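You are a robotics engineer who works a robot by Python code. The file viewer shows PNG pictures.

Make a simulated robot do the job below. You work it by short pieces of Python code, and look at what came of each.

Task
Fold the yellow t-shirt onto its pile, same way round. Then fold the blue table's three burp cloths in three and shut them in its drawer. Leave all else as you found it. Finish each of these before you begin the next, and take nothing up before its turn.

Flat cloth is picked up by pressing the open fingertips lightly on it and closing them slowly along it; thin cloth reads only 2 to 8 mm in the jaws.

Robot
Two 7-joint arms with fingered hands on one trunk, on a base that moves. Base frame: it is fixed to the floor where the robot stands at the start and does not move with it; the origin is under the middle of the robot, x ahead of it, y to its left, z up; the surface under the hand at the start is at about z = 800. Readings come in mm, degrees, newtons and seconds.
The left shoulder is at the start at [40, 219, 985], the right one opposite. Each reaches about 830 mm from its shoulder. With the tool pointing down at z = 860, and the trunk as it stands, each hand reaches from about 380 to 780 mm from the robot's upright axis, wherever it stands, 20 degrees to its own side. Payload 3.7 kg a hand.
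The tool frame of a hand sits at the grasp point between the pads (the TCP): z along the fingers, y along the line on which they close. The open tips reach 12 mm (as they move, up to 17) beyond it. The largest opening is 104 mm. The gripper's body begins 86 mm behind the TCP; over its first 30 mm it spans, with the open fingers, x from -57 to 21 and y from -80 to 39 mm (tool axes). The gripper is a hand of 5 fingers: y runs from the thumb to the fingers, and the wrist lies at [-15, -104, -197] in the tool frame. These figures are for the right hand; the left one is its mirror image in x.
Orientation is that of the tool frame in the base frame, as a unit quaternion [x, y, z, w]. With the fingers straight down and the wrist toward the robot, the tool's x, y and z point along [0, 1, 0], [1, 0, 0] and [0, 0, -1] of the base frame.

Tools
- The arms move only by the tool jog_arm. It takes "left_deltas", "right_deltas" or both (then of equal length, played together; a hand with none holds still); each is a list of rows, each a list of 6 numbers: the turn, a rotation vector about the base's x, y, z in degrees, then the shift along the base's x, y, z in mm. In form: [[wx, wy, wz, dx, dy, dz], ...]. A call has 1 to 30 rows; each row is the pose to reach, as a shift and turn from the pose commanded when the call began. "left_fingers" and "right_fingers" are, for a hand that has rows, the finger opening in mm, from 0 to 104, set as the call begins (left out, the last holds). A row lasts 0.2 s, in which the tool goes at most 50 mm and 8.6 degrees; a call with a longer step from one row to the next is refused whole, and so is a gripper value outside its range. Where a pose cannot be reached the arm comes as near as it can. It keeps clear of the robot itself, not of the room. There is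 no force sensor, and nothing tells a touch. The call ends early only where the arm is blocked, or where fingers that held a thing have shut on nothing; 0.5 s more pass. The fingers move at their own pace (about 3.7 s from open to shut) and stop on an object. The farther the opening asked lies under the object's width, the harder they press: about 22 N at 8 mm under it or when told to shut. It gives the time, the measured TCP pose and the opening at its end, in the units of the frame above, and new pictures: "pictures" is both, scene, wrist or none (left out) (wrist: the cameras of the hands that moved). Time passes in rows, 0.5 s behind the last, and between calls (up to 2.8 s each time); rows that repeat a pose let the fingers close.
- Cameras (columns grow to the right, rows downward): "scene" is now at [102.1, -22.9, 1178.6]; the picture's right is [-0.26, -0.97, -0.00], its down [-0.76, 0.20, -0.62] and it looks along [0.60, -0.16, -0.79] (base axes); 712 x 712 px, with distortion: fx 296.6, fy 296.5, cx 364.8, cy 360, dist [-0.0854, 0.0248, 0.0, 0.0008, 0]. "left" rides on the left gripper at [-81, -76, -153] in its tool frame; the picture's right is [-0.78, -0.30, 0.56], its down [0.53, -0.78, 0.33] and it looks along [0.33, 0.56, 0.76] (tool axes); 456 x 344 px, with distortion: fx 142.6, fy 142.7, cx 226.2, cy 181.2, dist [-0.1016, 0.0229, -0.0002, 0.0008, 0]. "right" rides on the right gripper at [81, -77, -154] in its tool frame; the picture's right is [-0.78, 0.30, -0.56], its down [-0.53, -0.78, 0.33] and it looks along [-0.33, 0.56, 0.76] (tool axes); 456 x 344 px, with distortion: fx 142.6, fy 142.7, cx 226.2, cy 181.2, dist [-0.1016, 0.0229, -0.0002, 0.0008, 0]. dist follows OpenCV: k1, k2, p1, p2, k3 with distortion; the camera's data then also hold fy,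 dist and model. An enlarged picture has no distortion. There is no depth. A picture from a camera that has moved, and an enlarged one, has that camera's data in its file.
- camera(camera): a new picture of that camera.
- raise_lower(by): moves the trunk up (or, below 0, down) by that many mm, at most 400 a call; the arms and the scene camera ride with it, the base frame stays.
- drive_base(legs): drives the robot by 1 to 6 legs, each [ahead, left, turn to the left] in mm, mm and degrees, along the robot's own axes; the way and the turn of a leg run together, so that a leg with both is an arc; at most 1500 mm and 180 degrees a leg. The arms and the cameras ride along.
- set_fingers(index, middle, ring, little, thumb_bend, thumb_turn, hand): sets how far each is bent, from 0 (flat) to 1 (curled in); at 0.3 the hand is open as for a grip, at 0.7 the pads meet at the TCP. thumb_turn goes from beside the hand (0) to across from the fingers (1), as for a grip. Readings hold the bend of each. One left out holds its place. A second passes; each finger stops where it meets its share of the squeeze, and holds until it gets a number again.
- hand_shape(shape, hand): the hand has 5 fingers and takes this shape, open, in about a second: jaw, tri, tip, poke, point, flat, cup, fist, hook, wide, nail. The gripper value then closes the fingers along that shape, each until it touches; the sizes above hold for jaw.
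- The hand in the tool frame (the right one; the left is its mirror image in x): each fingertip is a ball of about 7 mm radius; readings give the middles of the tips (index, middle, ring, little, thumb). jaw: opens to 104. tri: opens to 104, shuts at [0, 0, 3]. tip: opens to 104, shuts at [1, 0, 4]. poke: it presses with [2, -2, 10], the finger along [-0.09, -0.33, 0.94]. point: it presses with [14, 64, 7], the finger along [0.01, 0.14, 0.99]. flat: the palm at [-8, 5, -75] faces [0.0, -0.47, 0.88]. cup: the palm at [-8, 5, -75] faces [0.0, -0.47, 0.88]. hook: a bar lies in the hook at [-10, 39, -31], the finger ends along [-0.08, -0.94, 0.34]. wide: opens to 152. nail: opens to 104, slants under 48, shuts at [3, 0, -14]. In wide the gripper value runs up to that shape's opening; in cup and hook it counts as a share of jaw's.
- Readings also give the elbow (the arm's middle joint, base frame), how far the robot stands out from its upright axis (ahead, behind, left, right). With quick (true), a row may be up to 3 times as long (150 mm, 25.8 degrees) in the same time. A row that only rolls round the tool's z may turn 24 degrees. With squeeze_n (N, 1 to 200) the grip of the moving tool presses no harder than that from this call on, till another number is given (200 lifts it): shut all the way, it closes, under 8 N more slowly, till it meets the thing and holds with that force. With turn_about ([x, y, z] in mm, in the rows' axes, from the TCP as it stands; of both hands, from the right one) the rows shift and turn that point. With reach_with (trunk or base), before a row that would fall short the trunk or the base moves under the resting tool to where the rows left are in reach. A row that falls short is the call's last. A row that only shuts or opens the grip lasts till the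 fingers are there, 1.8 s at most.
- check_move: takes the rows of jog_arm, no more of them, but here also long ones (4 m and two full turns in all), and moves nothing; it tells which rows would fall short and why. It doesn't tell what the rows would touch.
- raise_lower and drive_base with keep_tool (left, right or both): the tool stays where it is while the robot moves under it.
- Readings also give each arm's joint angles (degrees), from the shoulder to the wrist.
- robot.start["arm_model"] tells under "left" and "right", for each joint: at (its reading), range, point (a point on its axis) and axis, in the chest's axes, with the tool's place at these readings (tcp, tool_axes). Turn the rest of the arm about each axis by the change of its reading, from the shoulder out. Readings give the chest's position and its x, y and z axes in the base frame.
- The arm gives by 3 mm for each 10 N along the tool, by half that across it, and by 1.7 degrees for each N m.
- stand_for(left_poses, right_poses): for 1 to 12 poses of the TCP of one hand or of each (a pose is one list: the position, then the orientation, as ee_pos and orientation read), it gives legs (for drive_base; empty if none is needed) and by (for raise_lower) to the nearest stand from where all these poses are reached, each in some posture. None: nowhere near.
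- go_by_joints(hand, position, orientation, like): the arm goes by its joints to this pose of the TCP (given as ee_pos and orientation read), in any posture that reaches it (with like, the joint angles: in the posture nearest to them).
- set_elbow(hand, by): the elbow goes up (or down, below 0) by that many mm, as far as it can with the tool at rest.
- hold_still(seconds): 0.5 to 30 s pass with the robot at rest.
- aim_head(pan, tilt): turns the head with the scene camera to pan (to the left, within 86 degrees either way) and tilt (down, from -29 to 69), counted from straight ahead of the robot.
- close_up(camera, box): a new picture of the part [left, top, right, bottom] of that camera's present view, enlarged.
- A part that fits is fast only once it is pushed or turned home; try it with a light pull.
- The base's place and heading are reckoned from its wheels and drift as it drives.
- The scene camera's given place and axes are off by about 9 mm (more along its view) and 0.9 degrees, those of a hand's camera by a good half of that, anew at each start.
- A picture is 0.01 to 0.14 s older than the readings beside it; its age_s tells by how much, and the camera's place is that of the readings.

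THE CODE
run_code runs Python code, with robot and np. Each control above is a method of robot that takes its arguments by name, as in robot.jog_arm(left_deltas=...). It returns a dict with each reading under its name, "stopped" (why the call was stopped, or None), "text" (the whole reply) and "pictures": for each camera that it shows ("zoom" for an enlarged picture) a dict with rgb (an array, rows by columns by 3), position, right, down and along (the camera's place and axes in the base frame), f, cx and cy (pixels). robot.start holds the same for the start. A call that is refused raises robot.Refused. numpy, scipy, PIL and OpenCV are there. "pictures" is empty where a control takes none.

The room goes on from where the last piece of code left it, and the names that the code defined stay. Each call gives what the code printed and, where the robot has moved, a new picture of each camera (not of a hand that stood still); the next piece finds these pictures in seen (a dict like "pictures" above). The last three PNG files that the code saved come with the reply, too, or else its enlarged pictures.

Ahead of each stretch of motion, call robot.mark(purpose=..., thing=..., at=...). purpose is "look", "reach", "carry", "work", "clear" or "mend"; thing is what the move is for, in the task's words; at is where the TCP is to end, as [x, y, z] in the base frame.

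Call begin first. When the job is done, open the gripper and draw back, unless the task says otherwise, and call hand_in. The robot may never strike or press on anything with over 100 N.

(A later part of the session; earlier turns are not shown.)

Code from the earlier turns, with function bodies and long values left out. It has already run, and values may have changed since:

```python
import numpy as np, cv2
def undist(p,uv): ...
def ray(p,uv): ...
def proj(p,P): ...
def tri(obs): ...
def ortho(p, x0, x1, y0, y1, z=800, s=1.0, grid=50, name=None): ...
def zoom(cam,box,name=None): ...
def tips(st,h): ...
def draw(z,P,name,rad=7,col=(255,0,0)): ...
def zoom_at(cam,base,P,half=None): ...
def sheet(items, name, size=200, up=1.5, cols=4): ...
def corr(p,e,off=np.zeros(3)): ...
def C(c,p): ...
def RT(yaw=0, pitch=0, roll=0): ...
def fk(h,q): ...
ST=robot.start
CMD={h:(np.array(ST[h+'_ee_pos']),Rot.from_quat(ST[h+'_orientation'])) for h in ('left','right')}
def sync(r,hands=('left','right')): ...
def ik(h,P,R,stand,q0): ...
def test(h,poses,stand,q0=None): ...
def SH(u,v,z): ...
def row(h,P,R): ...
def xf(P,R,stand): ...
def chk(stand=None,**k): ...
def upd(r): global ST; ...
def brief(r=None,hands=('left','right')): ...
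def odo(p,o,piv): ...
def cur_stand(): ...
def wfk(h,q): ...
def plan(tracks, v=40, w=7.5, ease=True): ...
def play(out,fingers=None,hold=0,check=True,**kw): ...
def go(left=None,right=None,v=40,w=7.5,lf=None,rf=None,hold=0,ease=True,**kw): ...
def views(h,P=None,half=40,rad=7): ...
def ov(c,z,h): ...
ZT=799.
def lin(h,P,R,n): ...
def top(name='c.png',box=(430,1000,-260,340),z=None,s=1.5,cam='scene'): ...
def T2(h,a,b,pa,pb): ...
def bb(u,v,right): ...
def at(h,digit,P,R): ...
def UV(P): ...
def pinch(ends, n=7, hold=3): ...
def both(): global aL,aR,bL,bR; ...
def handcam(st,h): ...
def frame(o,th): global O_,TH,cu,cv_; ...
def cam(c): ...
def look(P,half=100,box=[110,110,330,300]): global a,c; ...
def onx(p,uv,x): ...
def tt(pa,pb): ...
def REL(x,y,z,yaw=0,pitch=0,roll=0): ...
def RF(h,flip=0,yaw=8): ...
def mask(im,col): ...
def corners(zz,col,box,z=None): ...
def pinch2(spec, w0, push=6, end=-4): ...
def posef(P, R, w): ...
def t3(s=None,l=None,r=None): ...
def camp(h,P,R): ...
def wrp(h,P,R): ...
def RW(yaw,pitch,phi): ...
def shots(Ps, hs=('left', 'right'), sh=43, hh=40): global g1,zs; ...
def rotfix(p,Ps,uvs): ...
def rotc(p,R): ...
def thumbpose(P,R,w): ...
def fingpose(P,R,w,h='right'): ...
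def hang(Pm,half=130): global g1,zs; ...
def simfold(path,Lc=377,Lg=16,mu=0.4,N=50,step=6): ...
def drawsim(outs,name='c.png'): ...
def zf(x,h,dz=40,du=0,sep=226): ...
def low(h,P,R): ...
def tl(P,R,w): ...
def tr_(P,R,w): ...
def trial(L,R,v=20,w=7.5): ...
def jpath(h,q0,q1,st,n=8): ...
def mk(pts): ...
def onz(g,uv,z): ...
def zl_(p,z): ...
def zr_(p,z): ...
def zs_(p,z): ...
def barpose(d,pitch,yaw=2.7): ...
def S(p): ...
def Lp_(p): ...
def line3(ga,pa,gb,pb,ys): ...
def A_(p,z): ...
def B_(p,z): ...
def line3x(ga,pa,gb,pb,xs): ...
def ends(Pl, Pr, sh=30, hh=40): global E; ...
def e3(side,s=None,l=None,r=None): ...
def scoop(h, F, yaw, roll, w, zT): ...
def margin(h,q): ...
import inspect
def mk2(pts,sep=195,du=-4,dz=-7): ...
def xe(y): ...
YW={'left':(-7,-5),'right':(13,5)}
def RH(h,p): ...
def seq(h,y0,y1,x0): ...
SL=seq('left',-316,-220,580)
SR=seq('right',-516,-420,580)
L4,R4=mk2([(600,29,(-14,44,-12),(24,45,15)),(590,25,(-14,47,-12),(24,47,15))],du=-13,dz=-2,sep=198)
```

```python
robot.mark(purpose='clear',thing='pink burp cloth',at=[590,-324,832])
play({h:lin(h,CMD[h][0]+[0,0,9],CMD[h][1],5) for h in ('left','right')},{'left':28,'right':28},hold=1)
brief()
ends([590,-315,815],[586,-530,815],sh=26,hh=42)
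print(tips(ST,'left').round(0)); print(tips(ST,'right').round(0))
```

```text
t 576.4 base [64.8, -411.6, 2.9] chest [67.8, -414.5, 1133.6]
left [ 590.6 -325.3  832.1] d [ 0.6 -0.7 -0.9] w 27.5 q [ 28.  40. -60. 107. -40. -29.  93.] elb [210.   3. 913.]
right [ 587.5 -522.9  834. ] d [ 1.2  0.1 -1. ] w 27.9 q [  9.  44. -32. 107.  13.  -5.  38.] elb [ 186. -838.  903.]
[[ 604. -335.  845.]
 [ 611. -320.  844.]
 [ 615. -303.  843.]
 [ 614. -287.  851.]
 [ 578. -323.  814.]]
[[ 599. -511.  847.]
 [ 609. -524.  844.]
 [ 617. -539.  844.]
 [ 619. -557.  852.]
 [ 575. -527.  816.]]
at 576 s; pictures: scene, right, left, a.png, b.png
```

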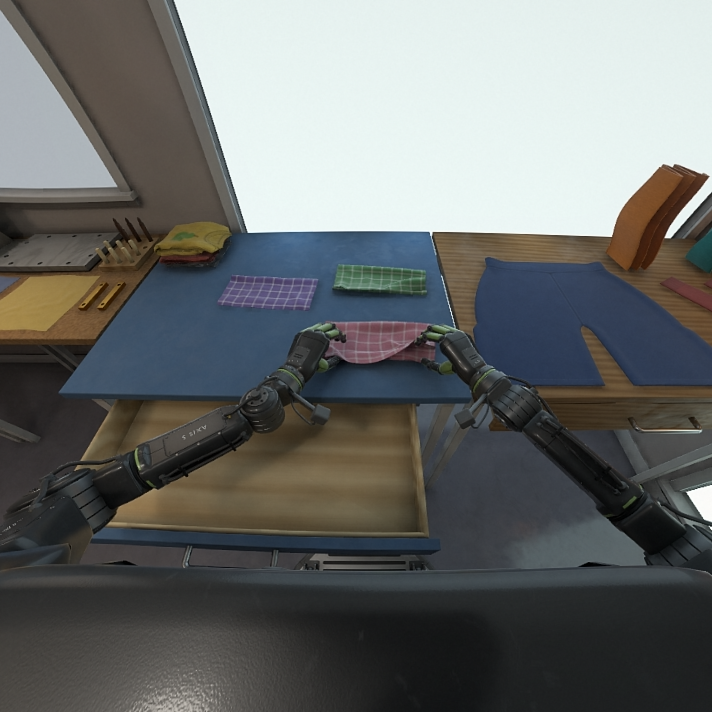

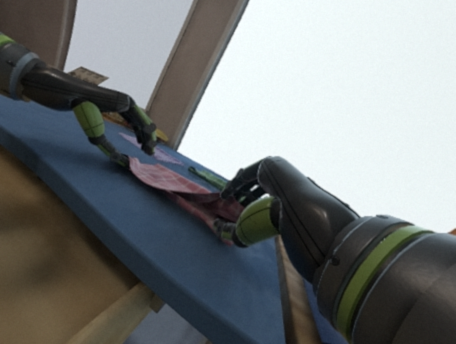

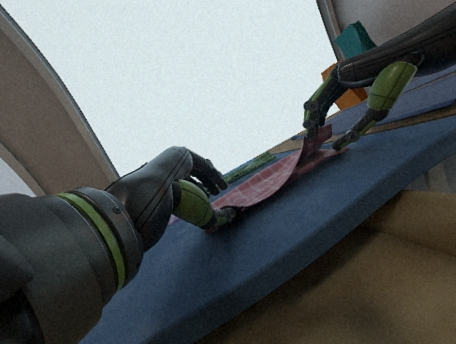

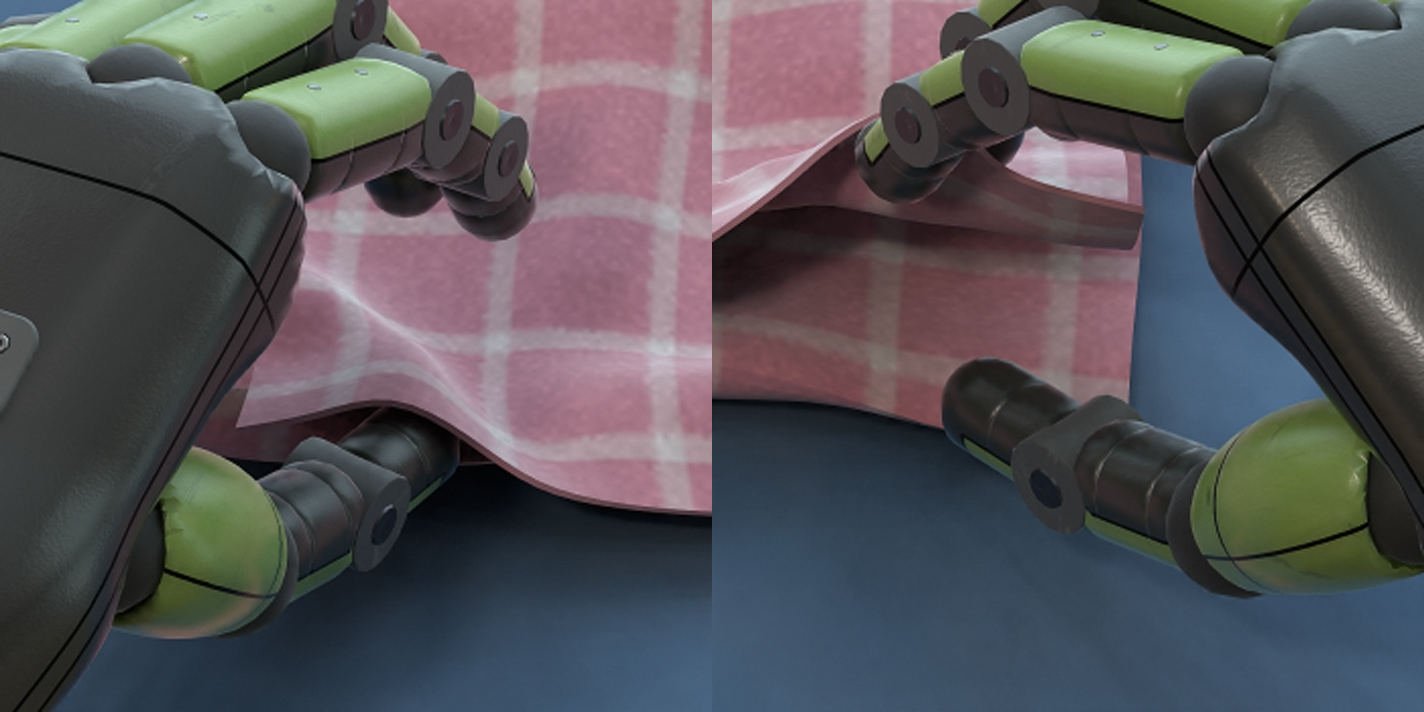

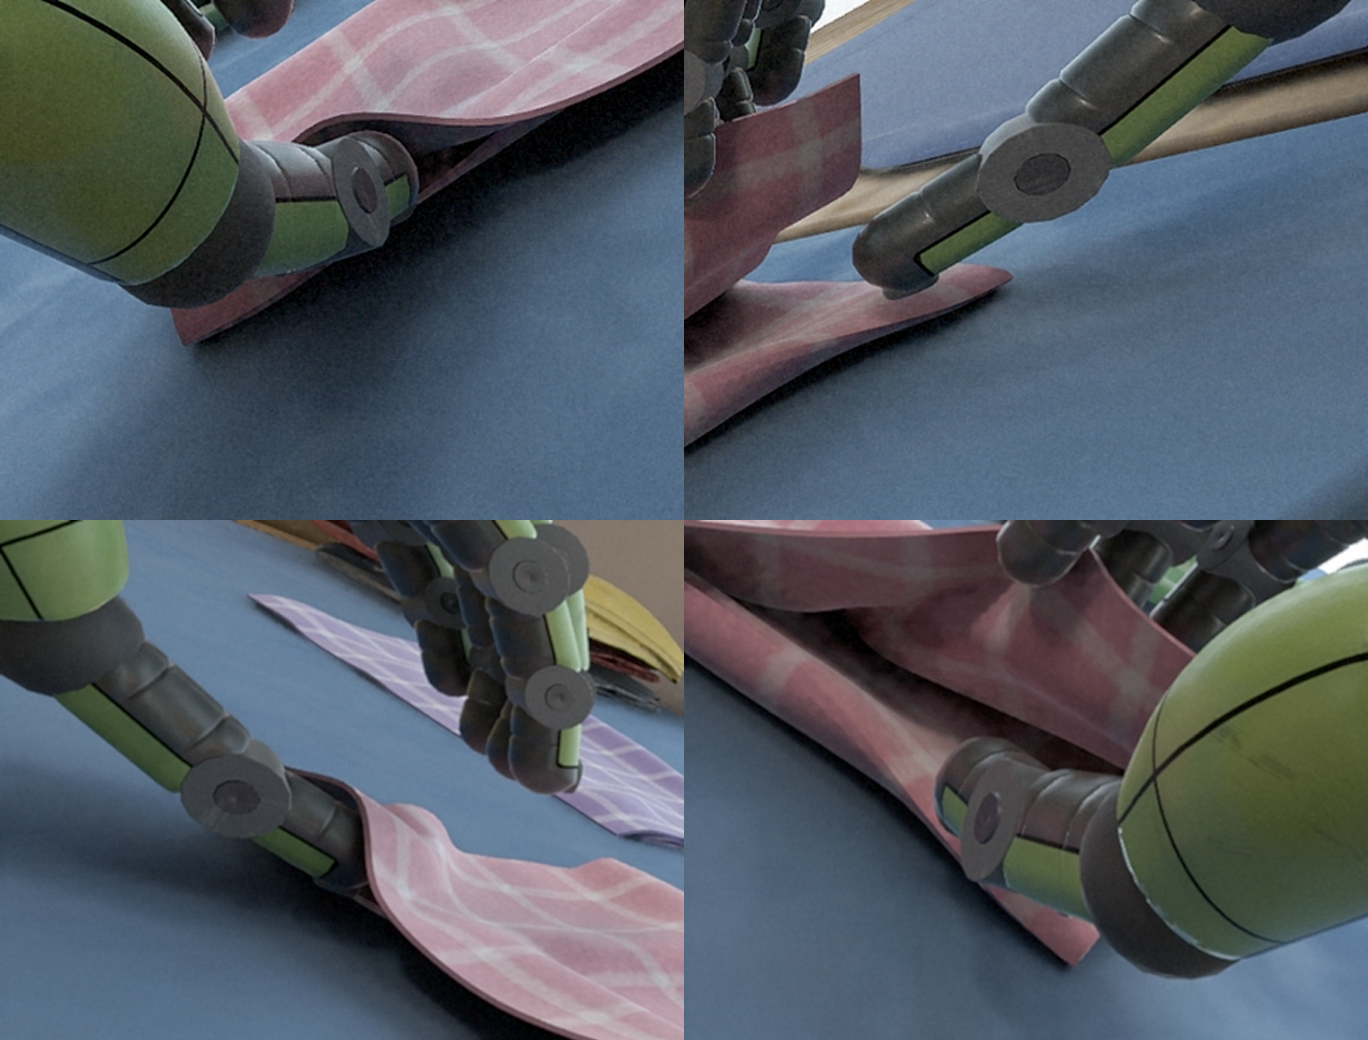

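```python
print({k:v for k,v in ST.items() if 'bend' in k or 'finger' in k})
Lp=[thumbpose((558,-321,811),RT(-12,38,-10),28),thumbpose((552,-319,818),RT(-9,22,-7),34)]
Rp=[fingpose((590,-518,838),RT(20,35,11),28),fingpose((581,-519,828),RT(17,20,8),28)]
print(Lp[-1][0],Rp[-1][0], Rp[-1][0]+Rp[-1][1].apply([0,-21,2.3]))
robot.mark(purpose='mend',thing='pink burp cloth',at=[float(v) for v in Rp[-1][0]])
go(left=Lp,right=Rp,v=12,w=6)
ends([590,-315,815],[586,-530,815],sh=26,hh=42)
hang([630,-420,815],80)
print(tips(ST,'right').round(0))
```

```text
{'left_bend': [0.6, 0.59, 0.6, 0.59, 0.6, 1.0], 'left_fingertips': [[-5.8, 20.2, 4.0], [11.4, 21.2, 3.5], [27.7, 20.3, 0.1], [41.7, 23.0, -12.0], [0.0, -22.0, 3.2]], 'right_bend': [0.59, 0.59, 0.59, 0.6, 0.59, 1.0], 'right_fingertips': [[5.7, 20.6, 3.9], [-10.8, 20.6, 4.4], [-27.6, 21.6, 1.0], [-42.3, 22.8, -12.7], [0.3, -21.8, 2.7]]}
[ 573.2 -322.1  829.1] [ 560.3 -523.6  824.8] [ 542.  -528.9  815.5]
[[ 578. -511.  828.]
 [ 584. -526.  826.]
 [ 589. -543.  827.]
 [ 592. -559.  838.]
 [ 541. -528.  814.]]
at 578 s; pictures: scene, right, left, b.png, a.png
```

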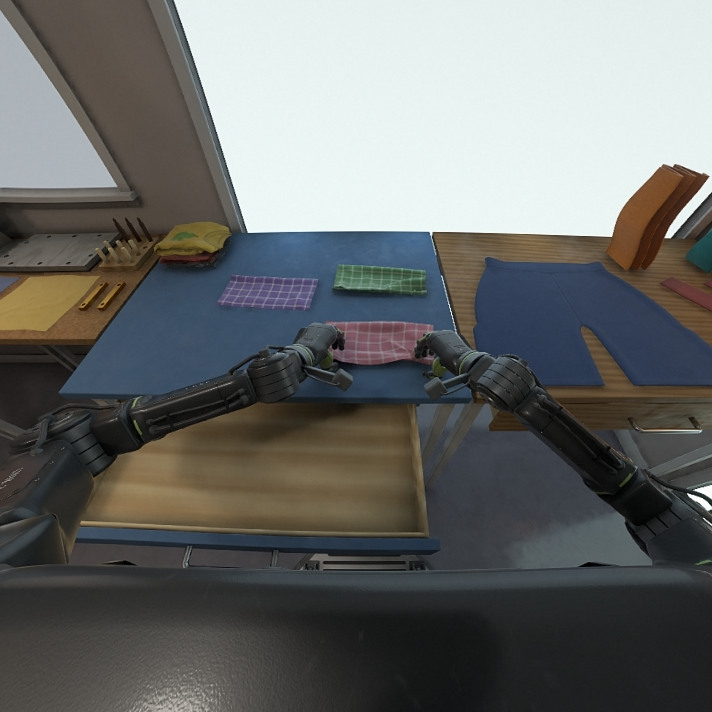

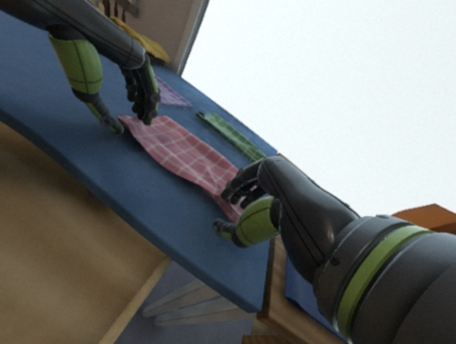

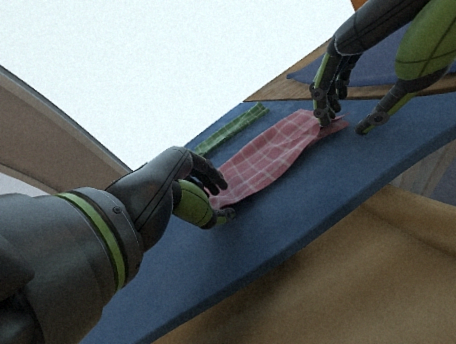

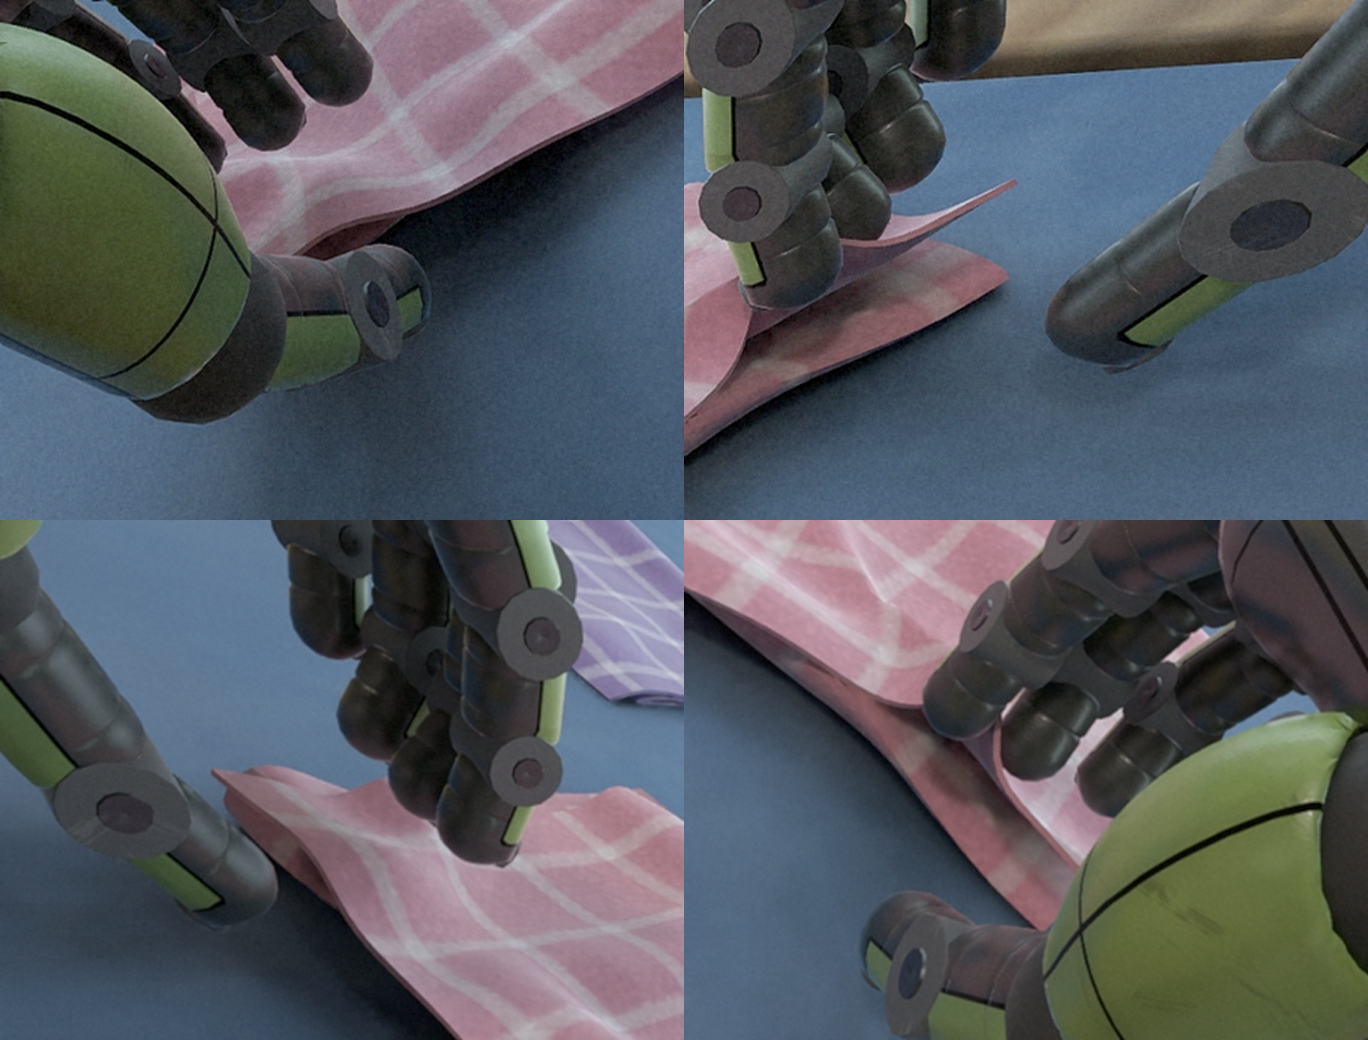

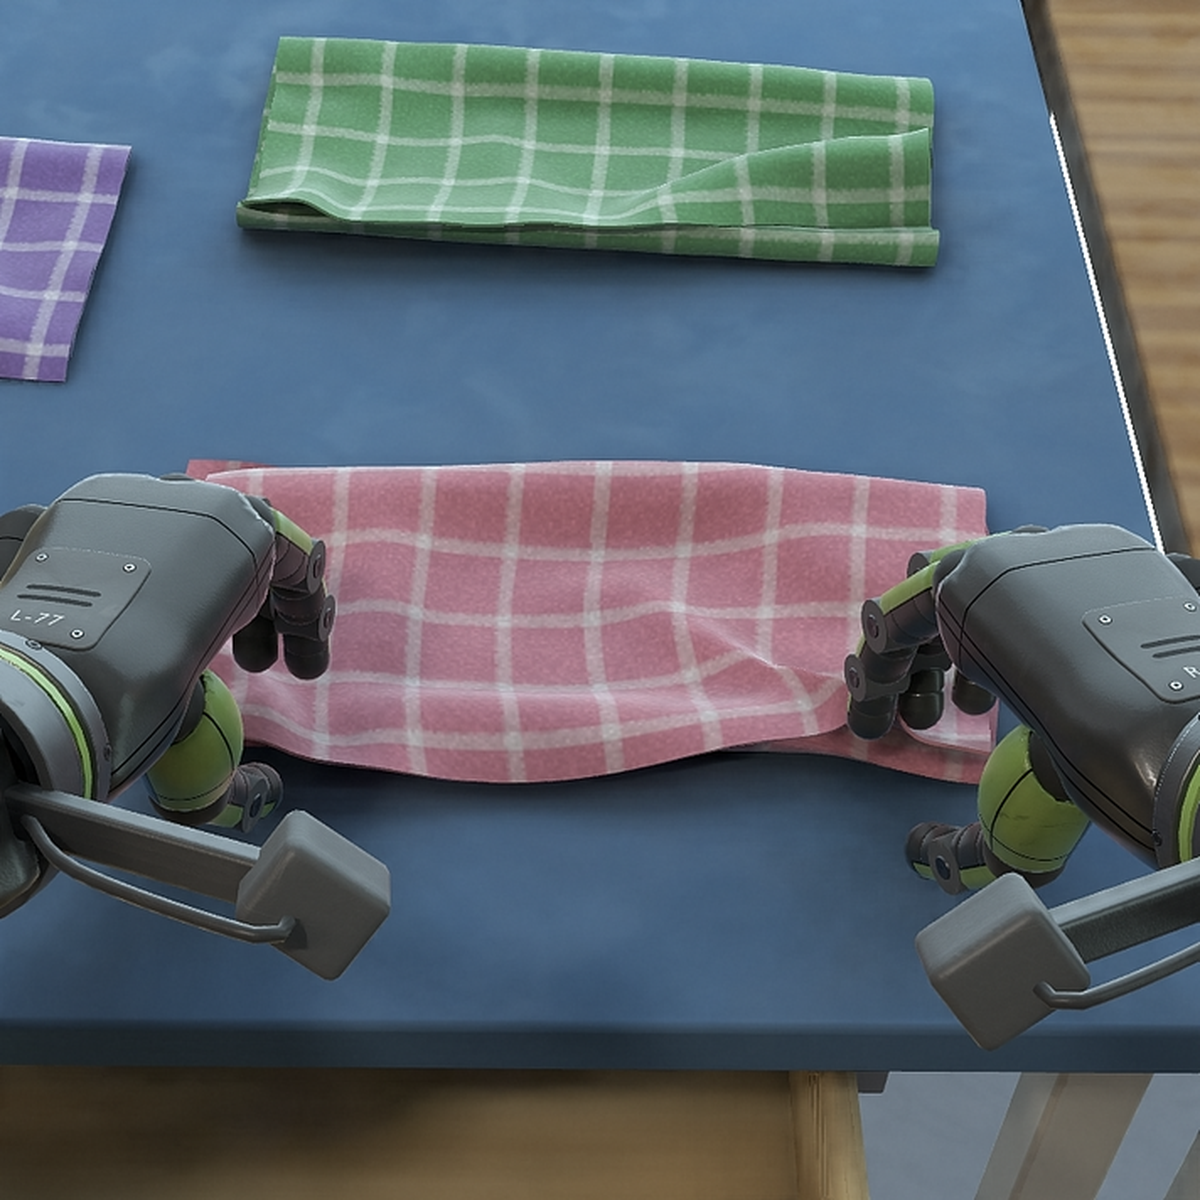

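```python
r=upd(robot.set_fingers(index=0.76,hand='right'))
print(r['right_bend'],tips(ST,'right').round(0))
ends([590,-315,815],[586,-530,815],sh=26,hh=42)
```

```text
[0.76, 0.59, 0.59, 0.6, 0.59, 1.0] [[ 552. -522.  827.]
 [ 585. -527.  825.]
 [ 591. -543.  827.]
 [ 593. -560.  838.]
 [ 543. -529.  814.]]
at 580 s; pictures: scene, right, a.png, b.png
```

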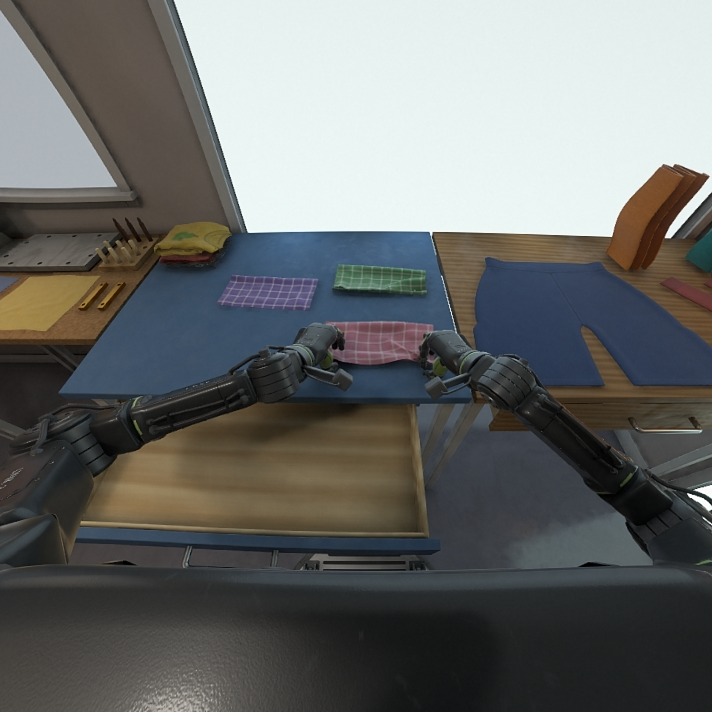

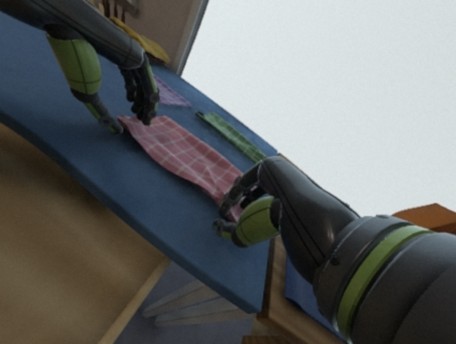

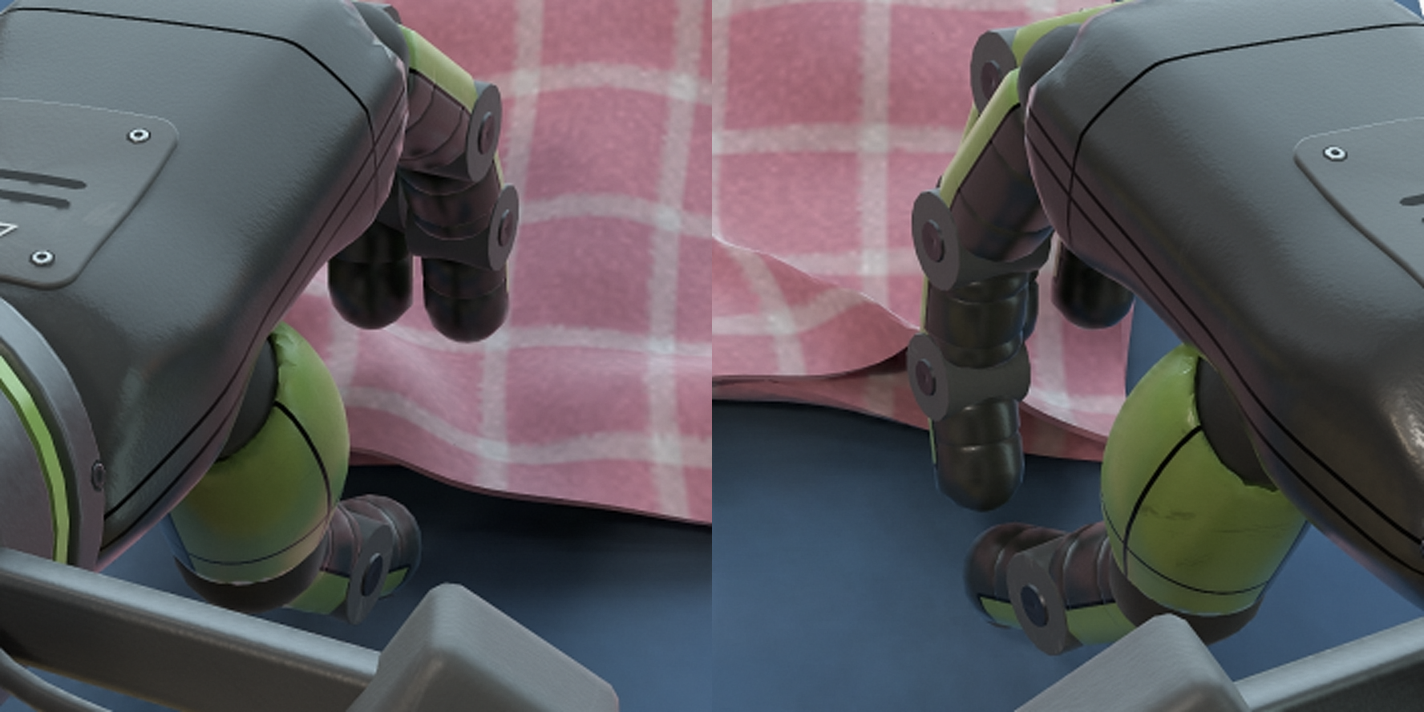

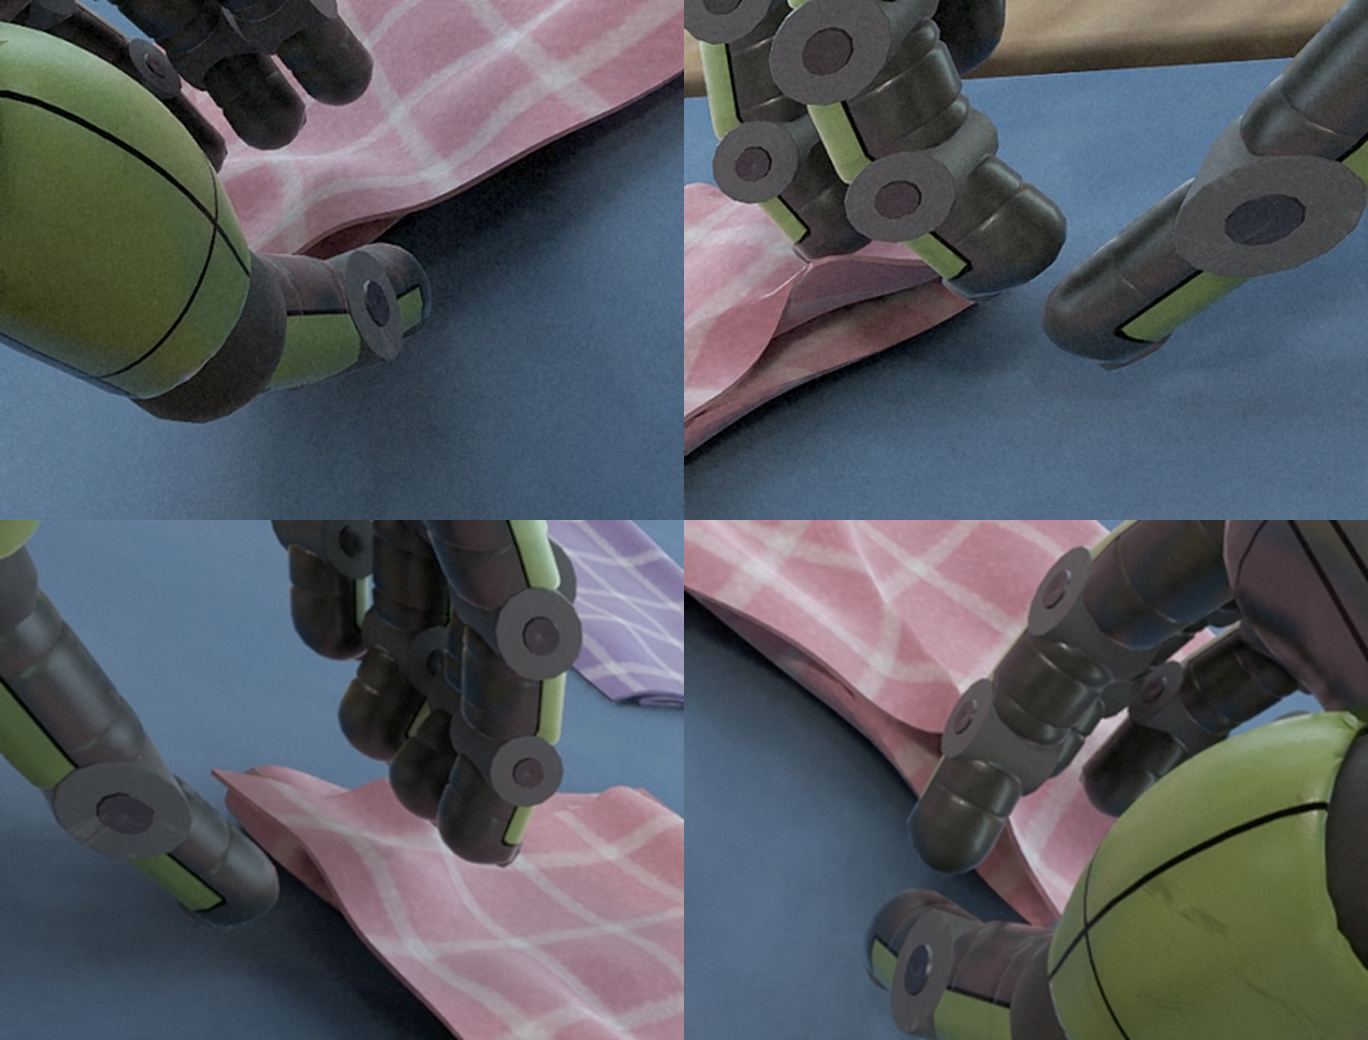

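```python
Rp=[fingpose((584,-522,850),RT(15,14,6),28)]
robot.mark(purpose='clear',thing='pink burp cloth',at=[float(v) for v in Rp[-1][0]])
go(right=Rp,v=12,w=6)
ends([590,-315,815],[586,-530,820],sh=26,hh=42)
print(tips(ST,'right').round(0))
```

```text
[[ 556. -524.  853.]
 [ 588. -531.  848.]
 [ 593. -547.  850.]
 [ 595. -563.  862.]
 [ 544. -531.  841.]]
at 581 s; pictures: scene, right, a.png, b.png
```

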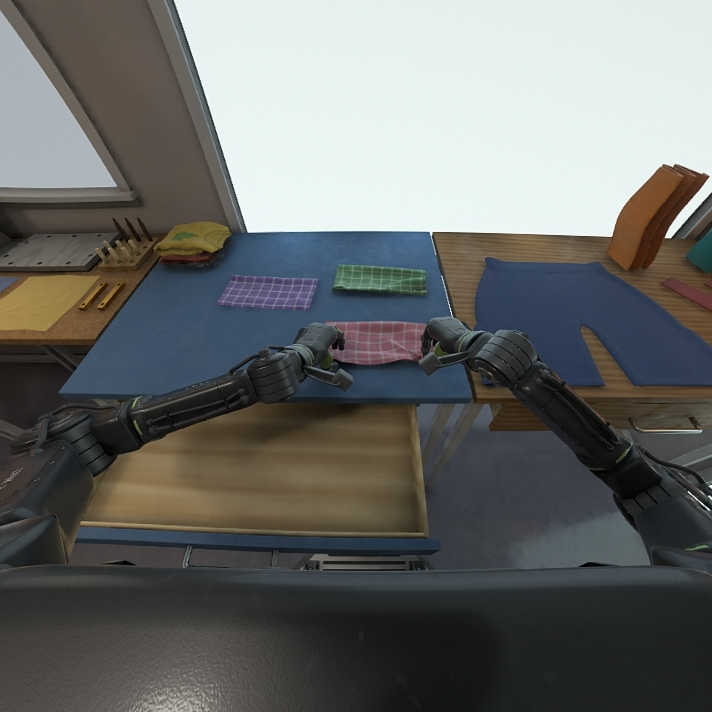

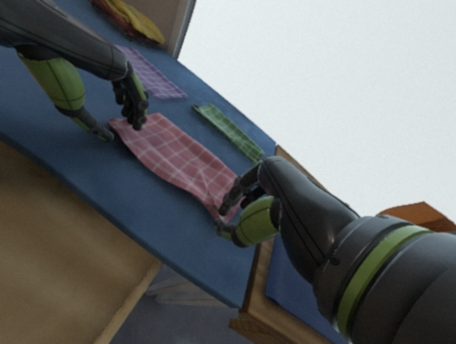

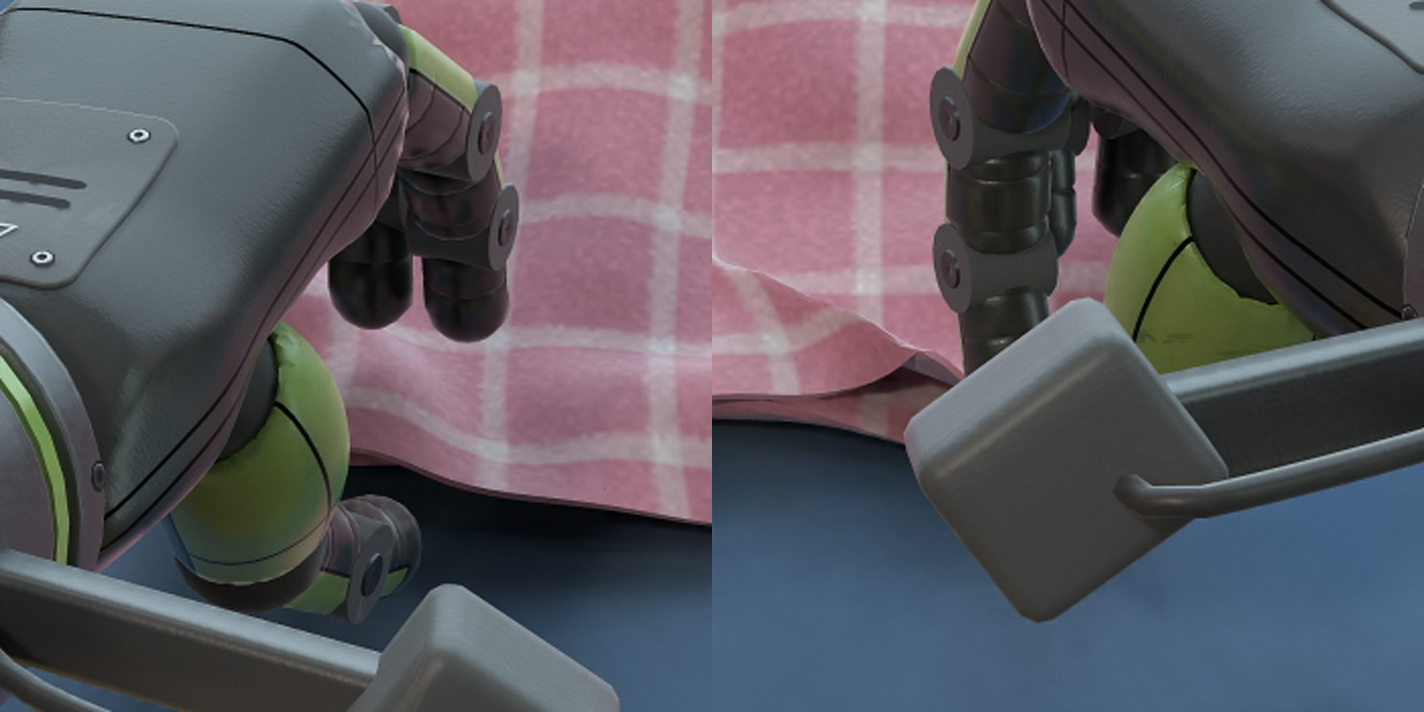

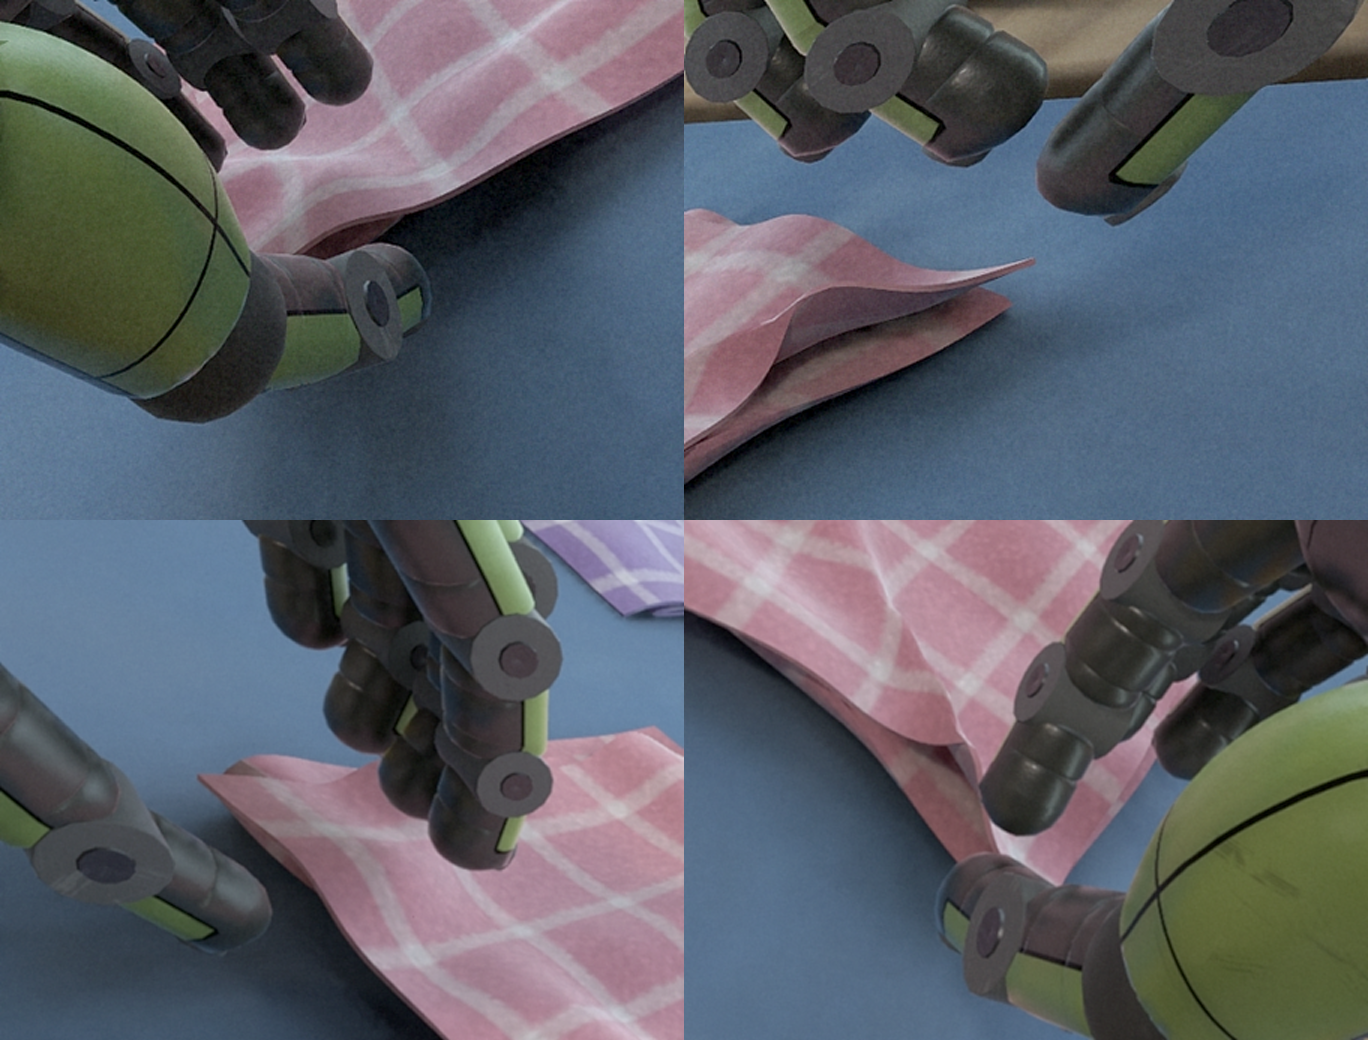

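```python
W=60
def fp(h,x,y,z,p=3,w=None): return fingpose((x,y,z),RH(h,p),W if w is None else w,h)
Lp=[fp('left',603,-317,842,10),fp('left',625,-316,834),fp('left',625,-316,826)]
Rp=[fp('right',606,-522,848,8),fp('right',625,-521,836),fp('right',625,-521,826)]
robot.mark(purpose='reach',thing='pink burp cloth',at=[float(v) for v in fp('left',625,-316,816)[0]])
out=plan({'left':Lp,'right':Rp},10,5,True)
for h,y in (('left',-316),('right',-521)): out[h]+= [fp(h,625,y,z) for z in (821,818,816)]
play(out,{'left':W,'right':W})
brief(); print(tips(ST,'left').round(0)); print(tips(ST,'right').round(0))
ends([605,-315,812],[605,-525,812],sh=30,hh=45)
hang([630,-420,815],80)
```

```text
t 583.3 base [64.8, -411.6, 2.9] chest [68.9, -413.9, 1133.0]
left [ 588.7 -313.8  817. ] d [ 0.8 -0.5 -1.2] w 60.1 q [ 58.  34. -72. 104.  33. -69.  60.] elb [320. -20. 992.]
right [ 589.5 -527.8  817.6] d [ 1.1 -0.2 -0.6] w 58.4 q [ 34.  34. -40. 109.  30. -75.  38.] elb [ 292. -789.  920.]
[[ 625. -324.  815.]
 [ 627. -307.  815.]
 [ 629. -292.  817.]
 [ 633. -276.  827.]
 [ 552. -310.  812.]]
[[ 624. -513.  816.]
 [ 628. -530.  814.]
 [ 633. -547.  817.]
 [ 637. -562.  828.]
 [ 553. -536.  812.]]
at 583 s; pictures: scene, right, left, b.png, a.png
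```

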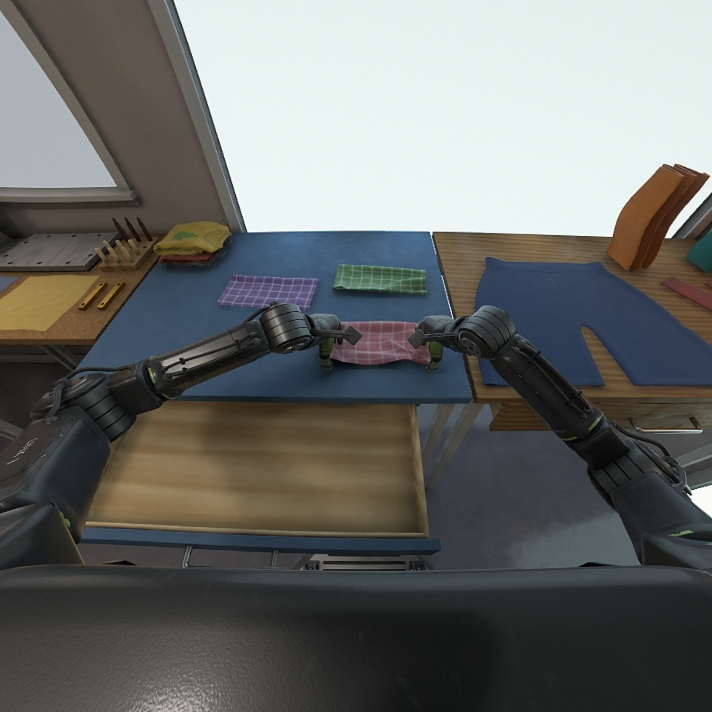

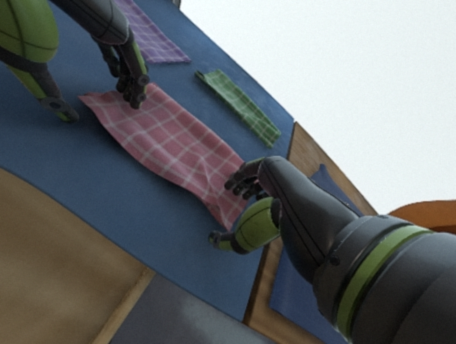

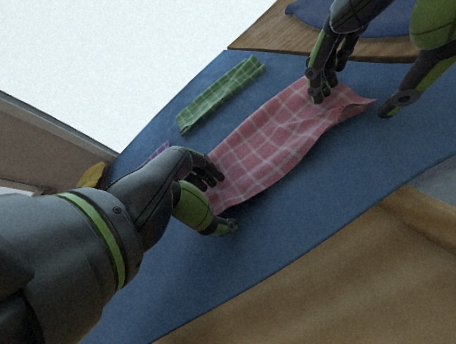

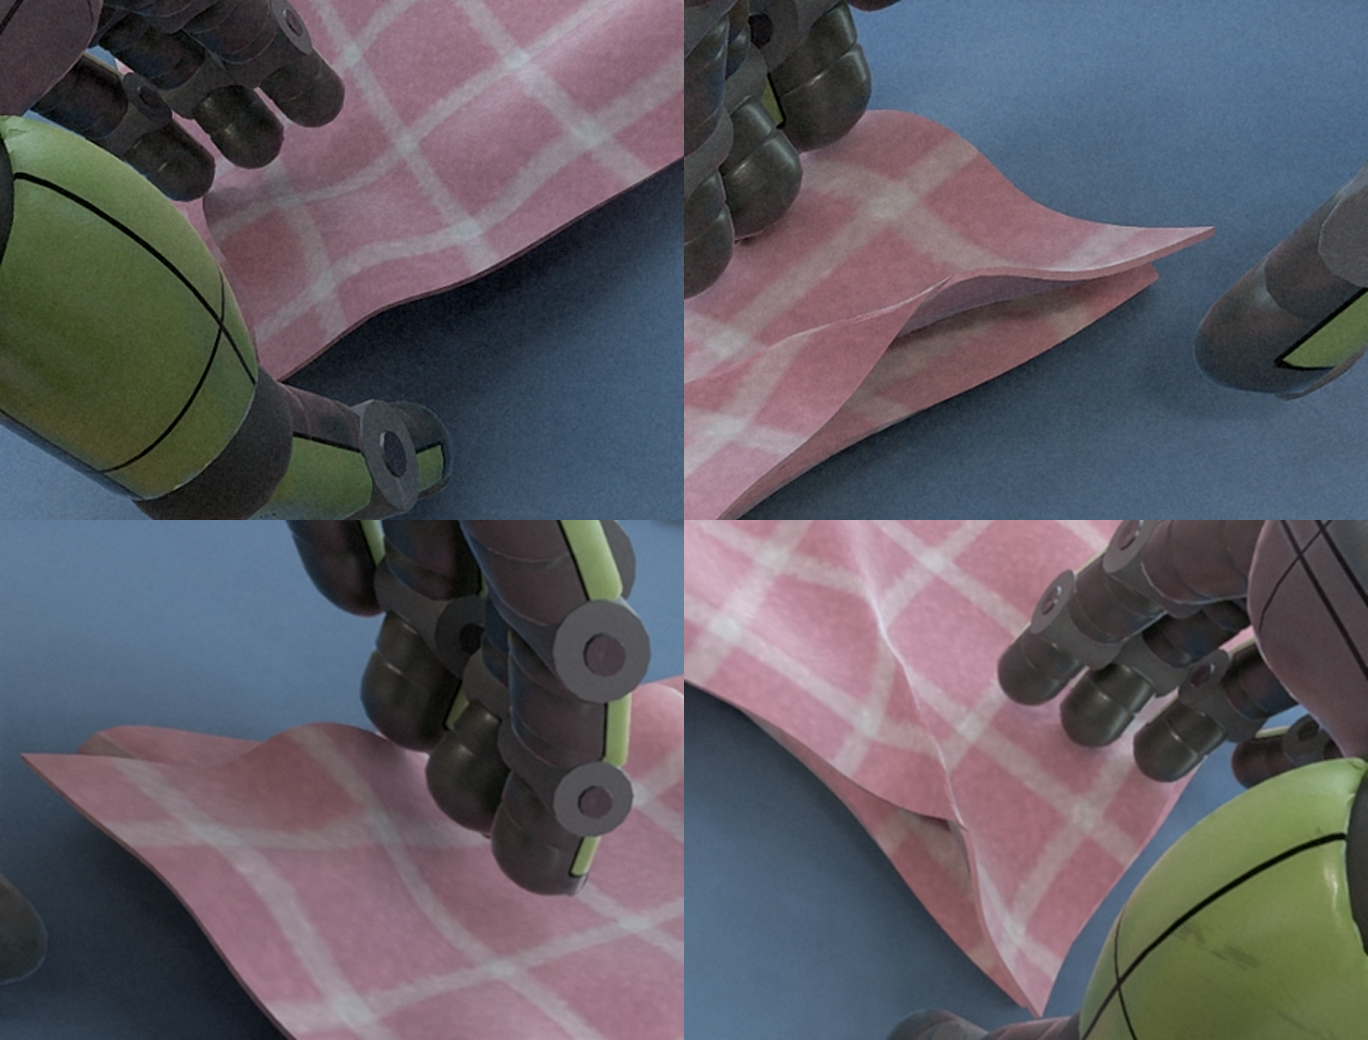

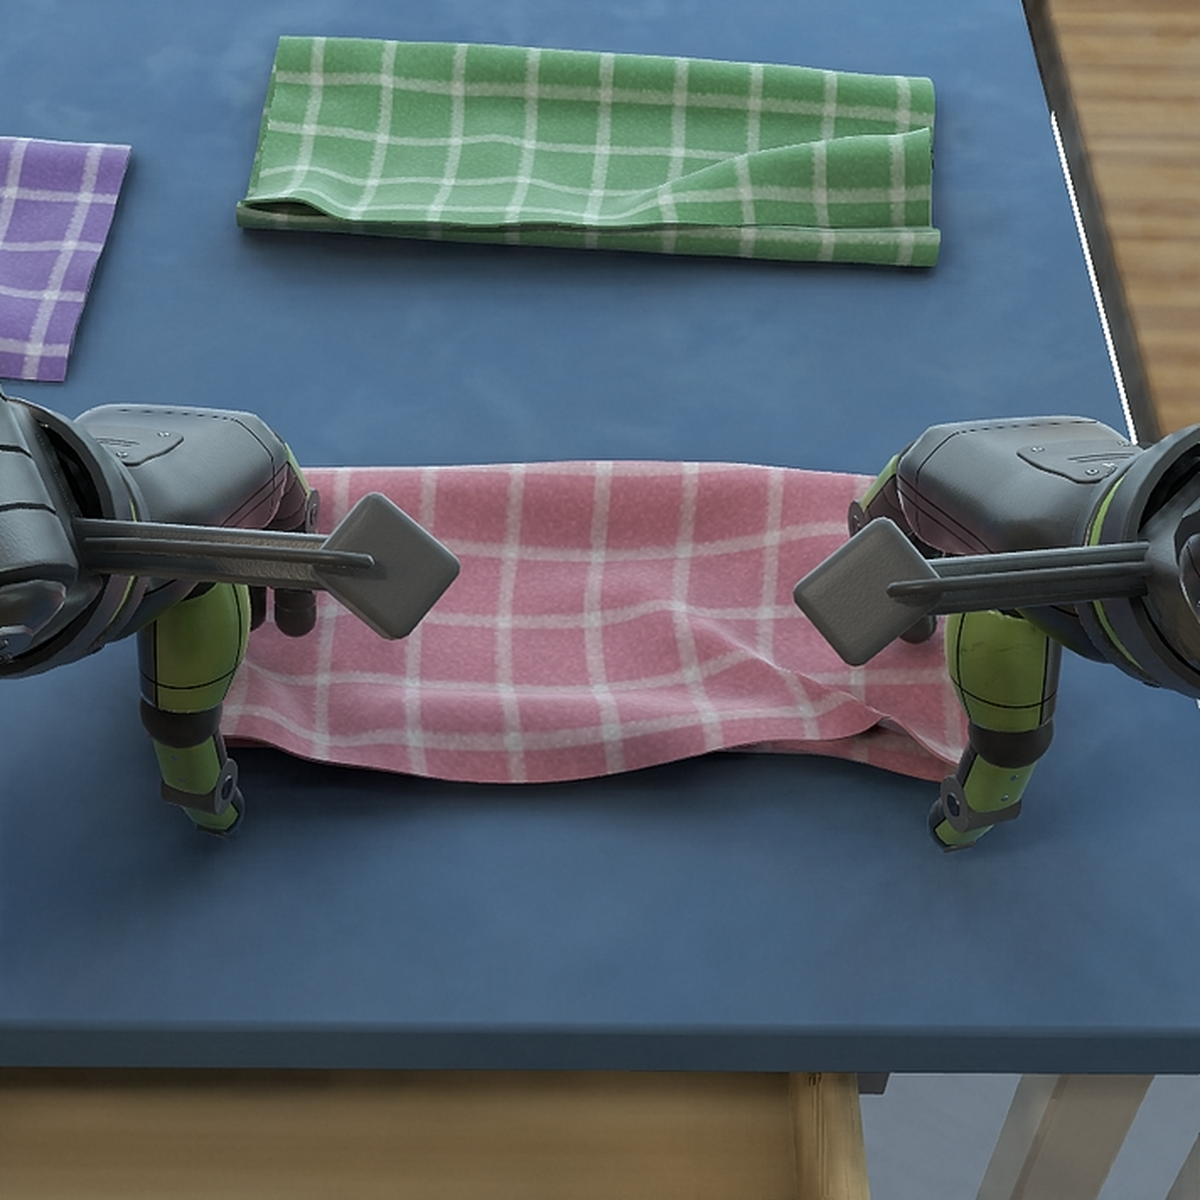

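```python
robot.mark(purpose='carry',thing='pink burp cloth',at=[455,-220,815])
d=np.array([-135,97.]);d/=np.linalg.norm(d)
out={}
for h,y in (('left',-316),('right',-521)):
    out[h]=[fp(h,625,y,813.5,1)]+[fp(h,625+d[0]*s,y+d[1]*s,813.5,1) for s in (3,9,17,25,30)]
play(out)
brief(); print(tips(ST,'left').round(0)); print(tips(ST,'right').round(0))
ends([585,-300,812],[585,-510,812],sh=30,hh=45)
hang([630,-420,815],80)
```

```text
t 584.9 base [64.8, -411.6, 2.9] chest [68.7, -413.6, 1133.0]
left [ 564.1 -295.8  816.6] d [ 0.5  0.  -0.4] w 60.1 q [ 56.  38. -71. 109.  35. -70.  61.] elb [306.  -1. 994.]
right [ 565.8 -510.3  816.1] d [ 1.7 -0.3 -0.9] w 58.4 q [ 34.  33. -42. 112.  28. -80.  40.] elb [ 292. -781.  914.]
[[ 600. -306.  813.]
 [ 602. -290.  813.]
 [ 604. -274.  815.]
 [ 609. -258.  825.]
 [ 527. -292.  813.]]
[[ 600. -496.  813.]
 [ 604. -512.  812.]
 [ 609. -529.  814.]
 [ 614. -544.  825.]
 [ 529. -518.  812.]]
at 585 s; pictures: scene, right, left, b.png, a.png
```

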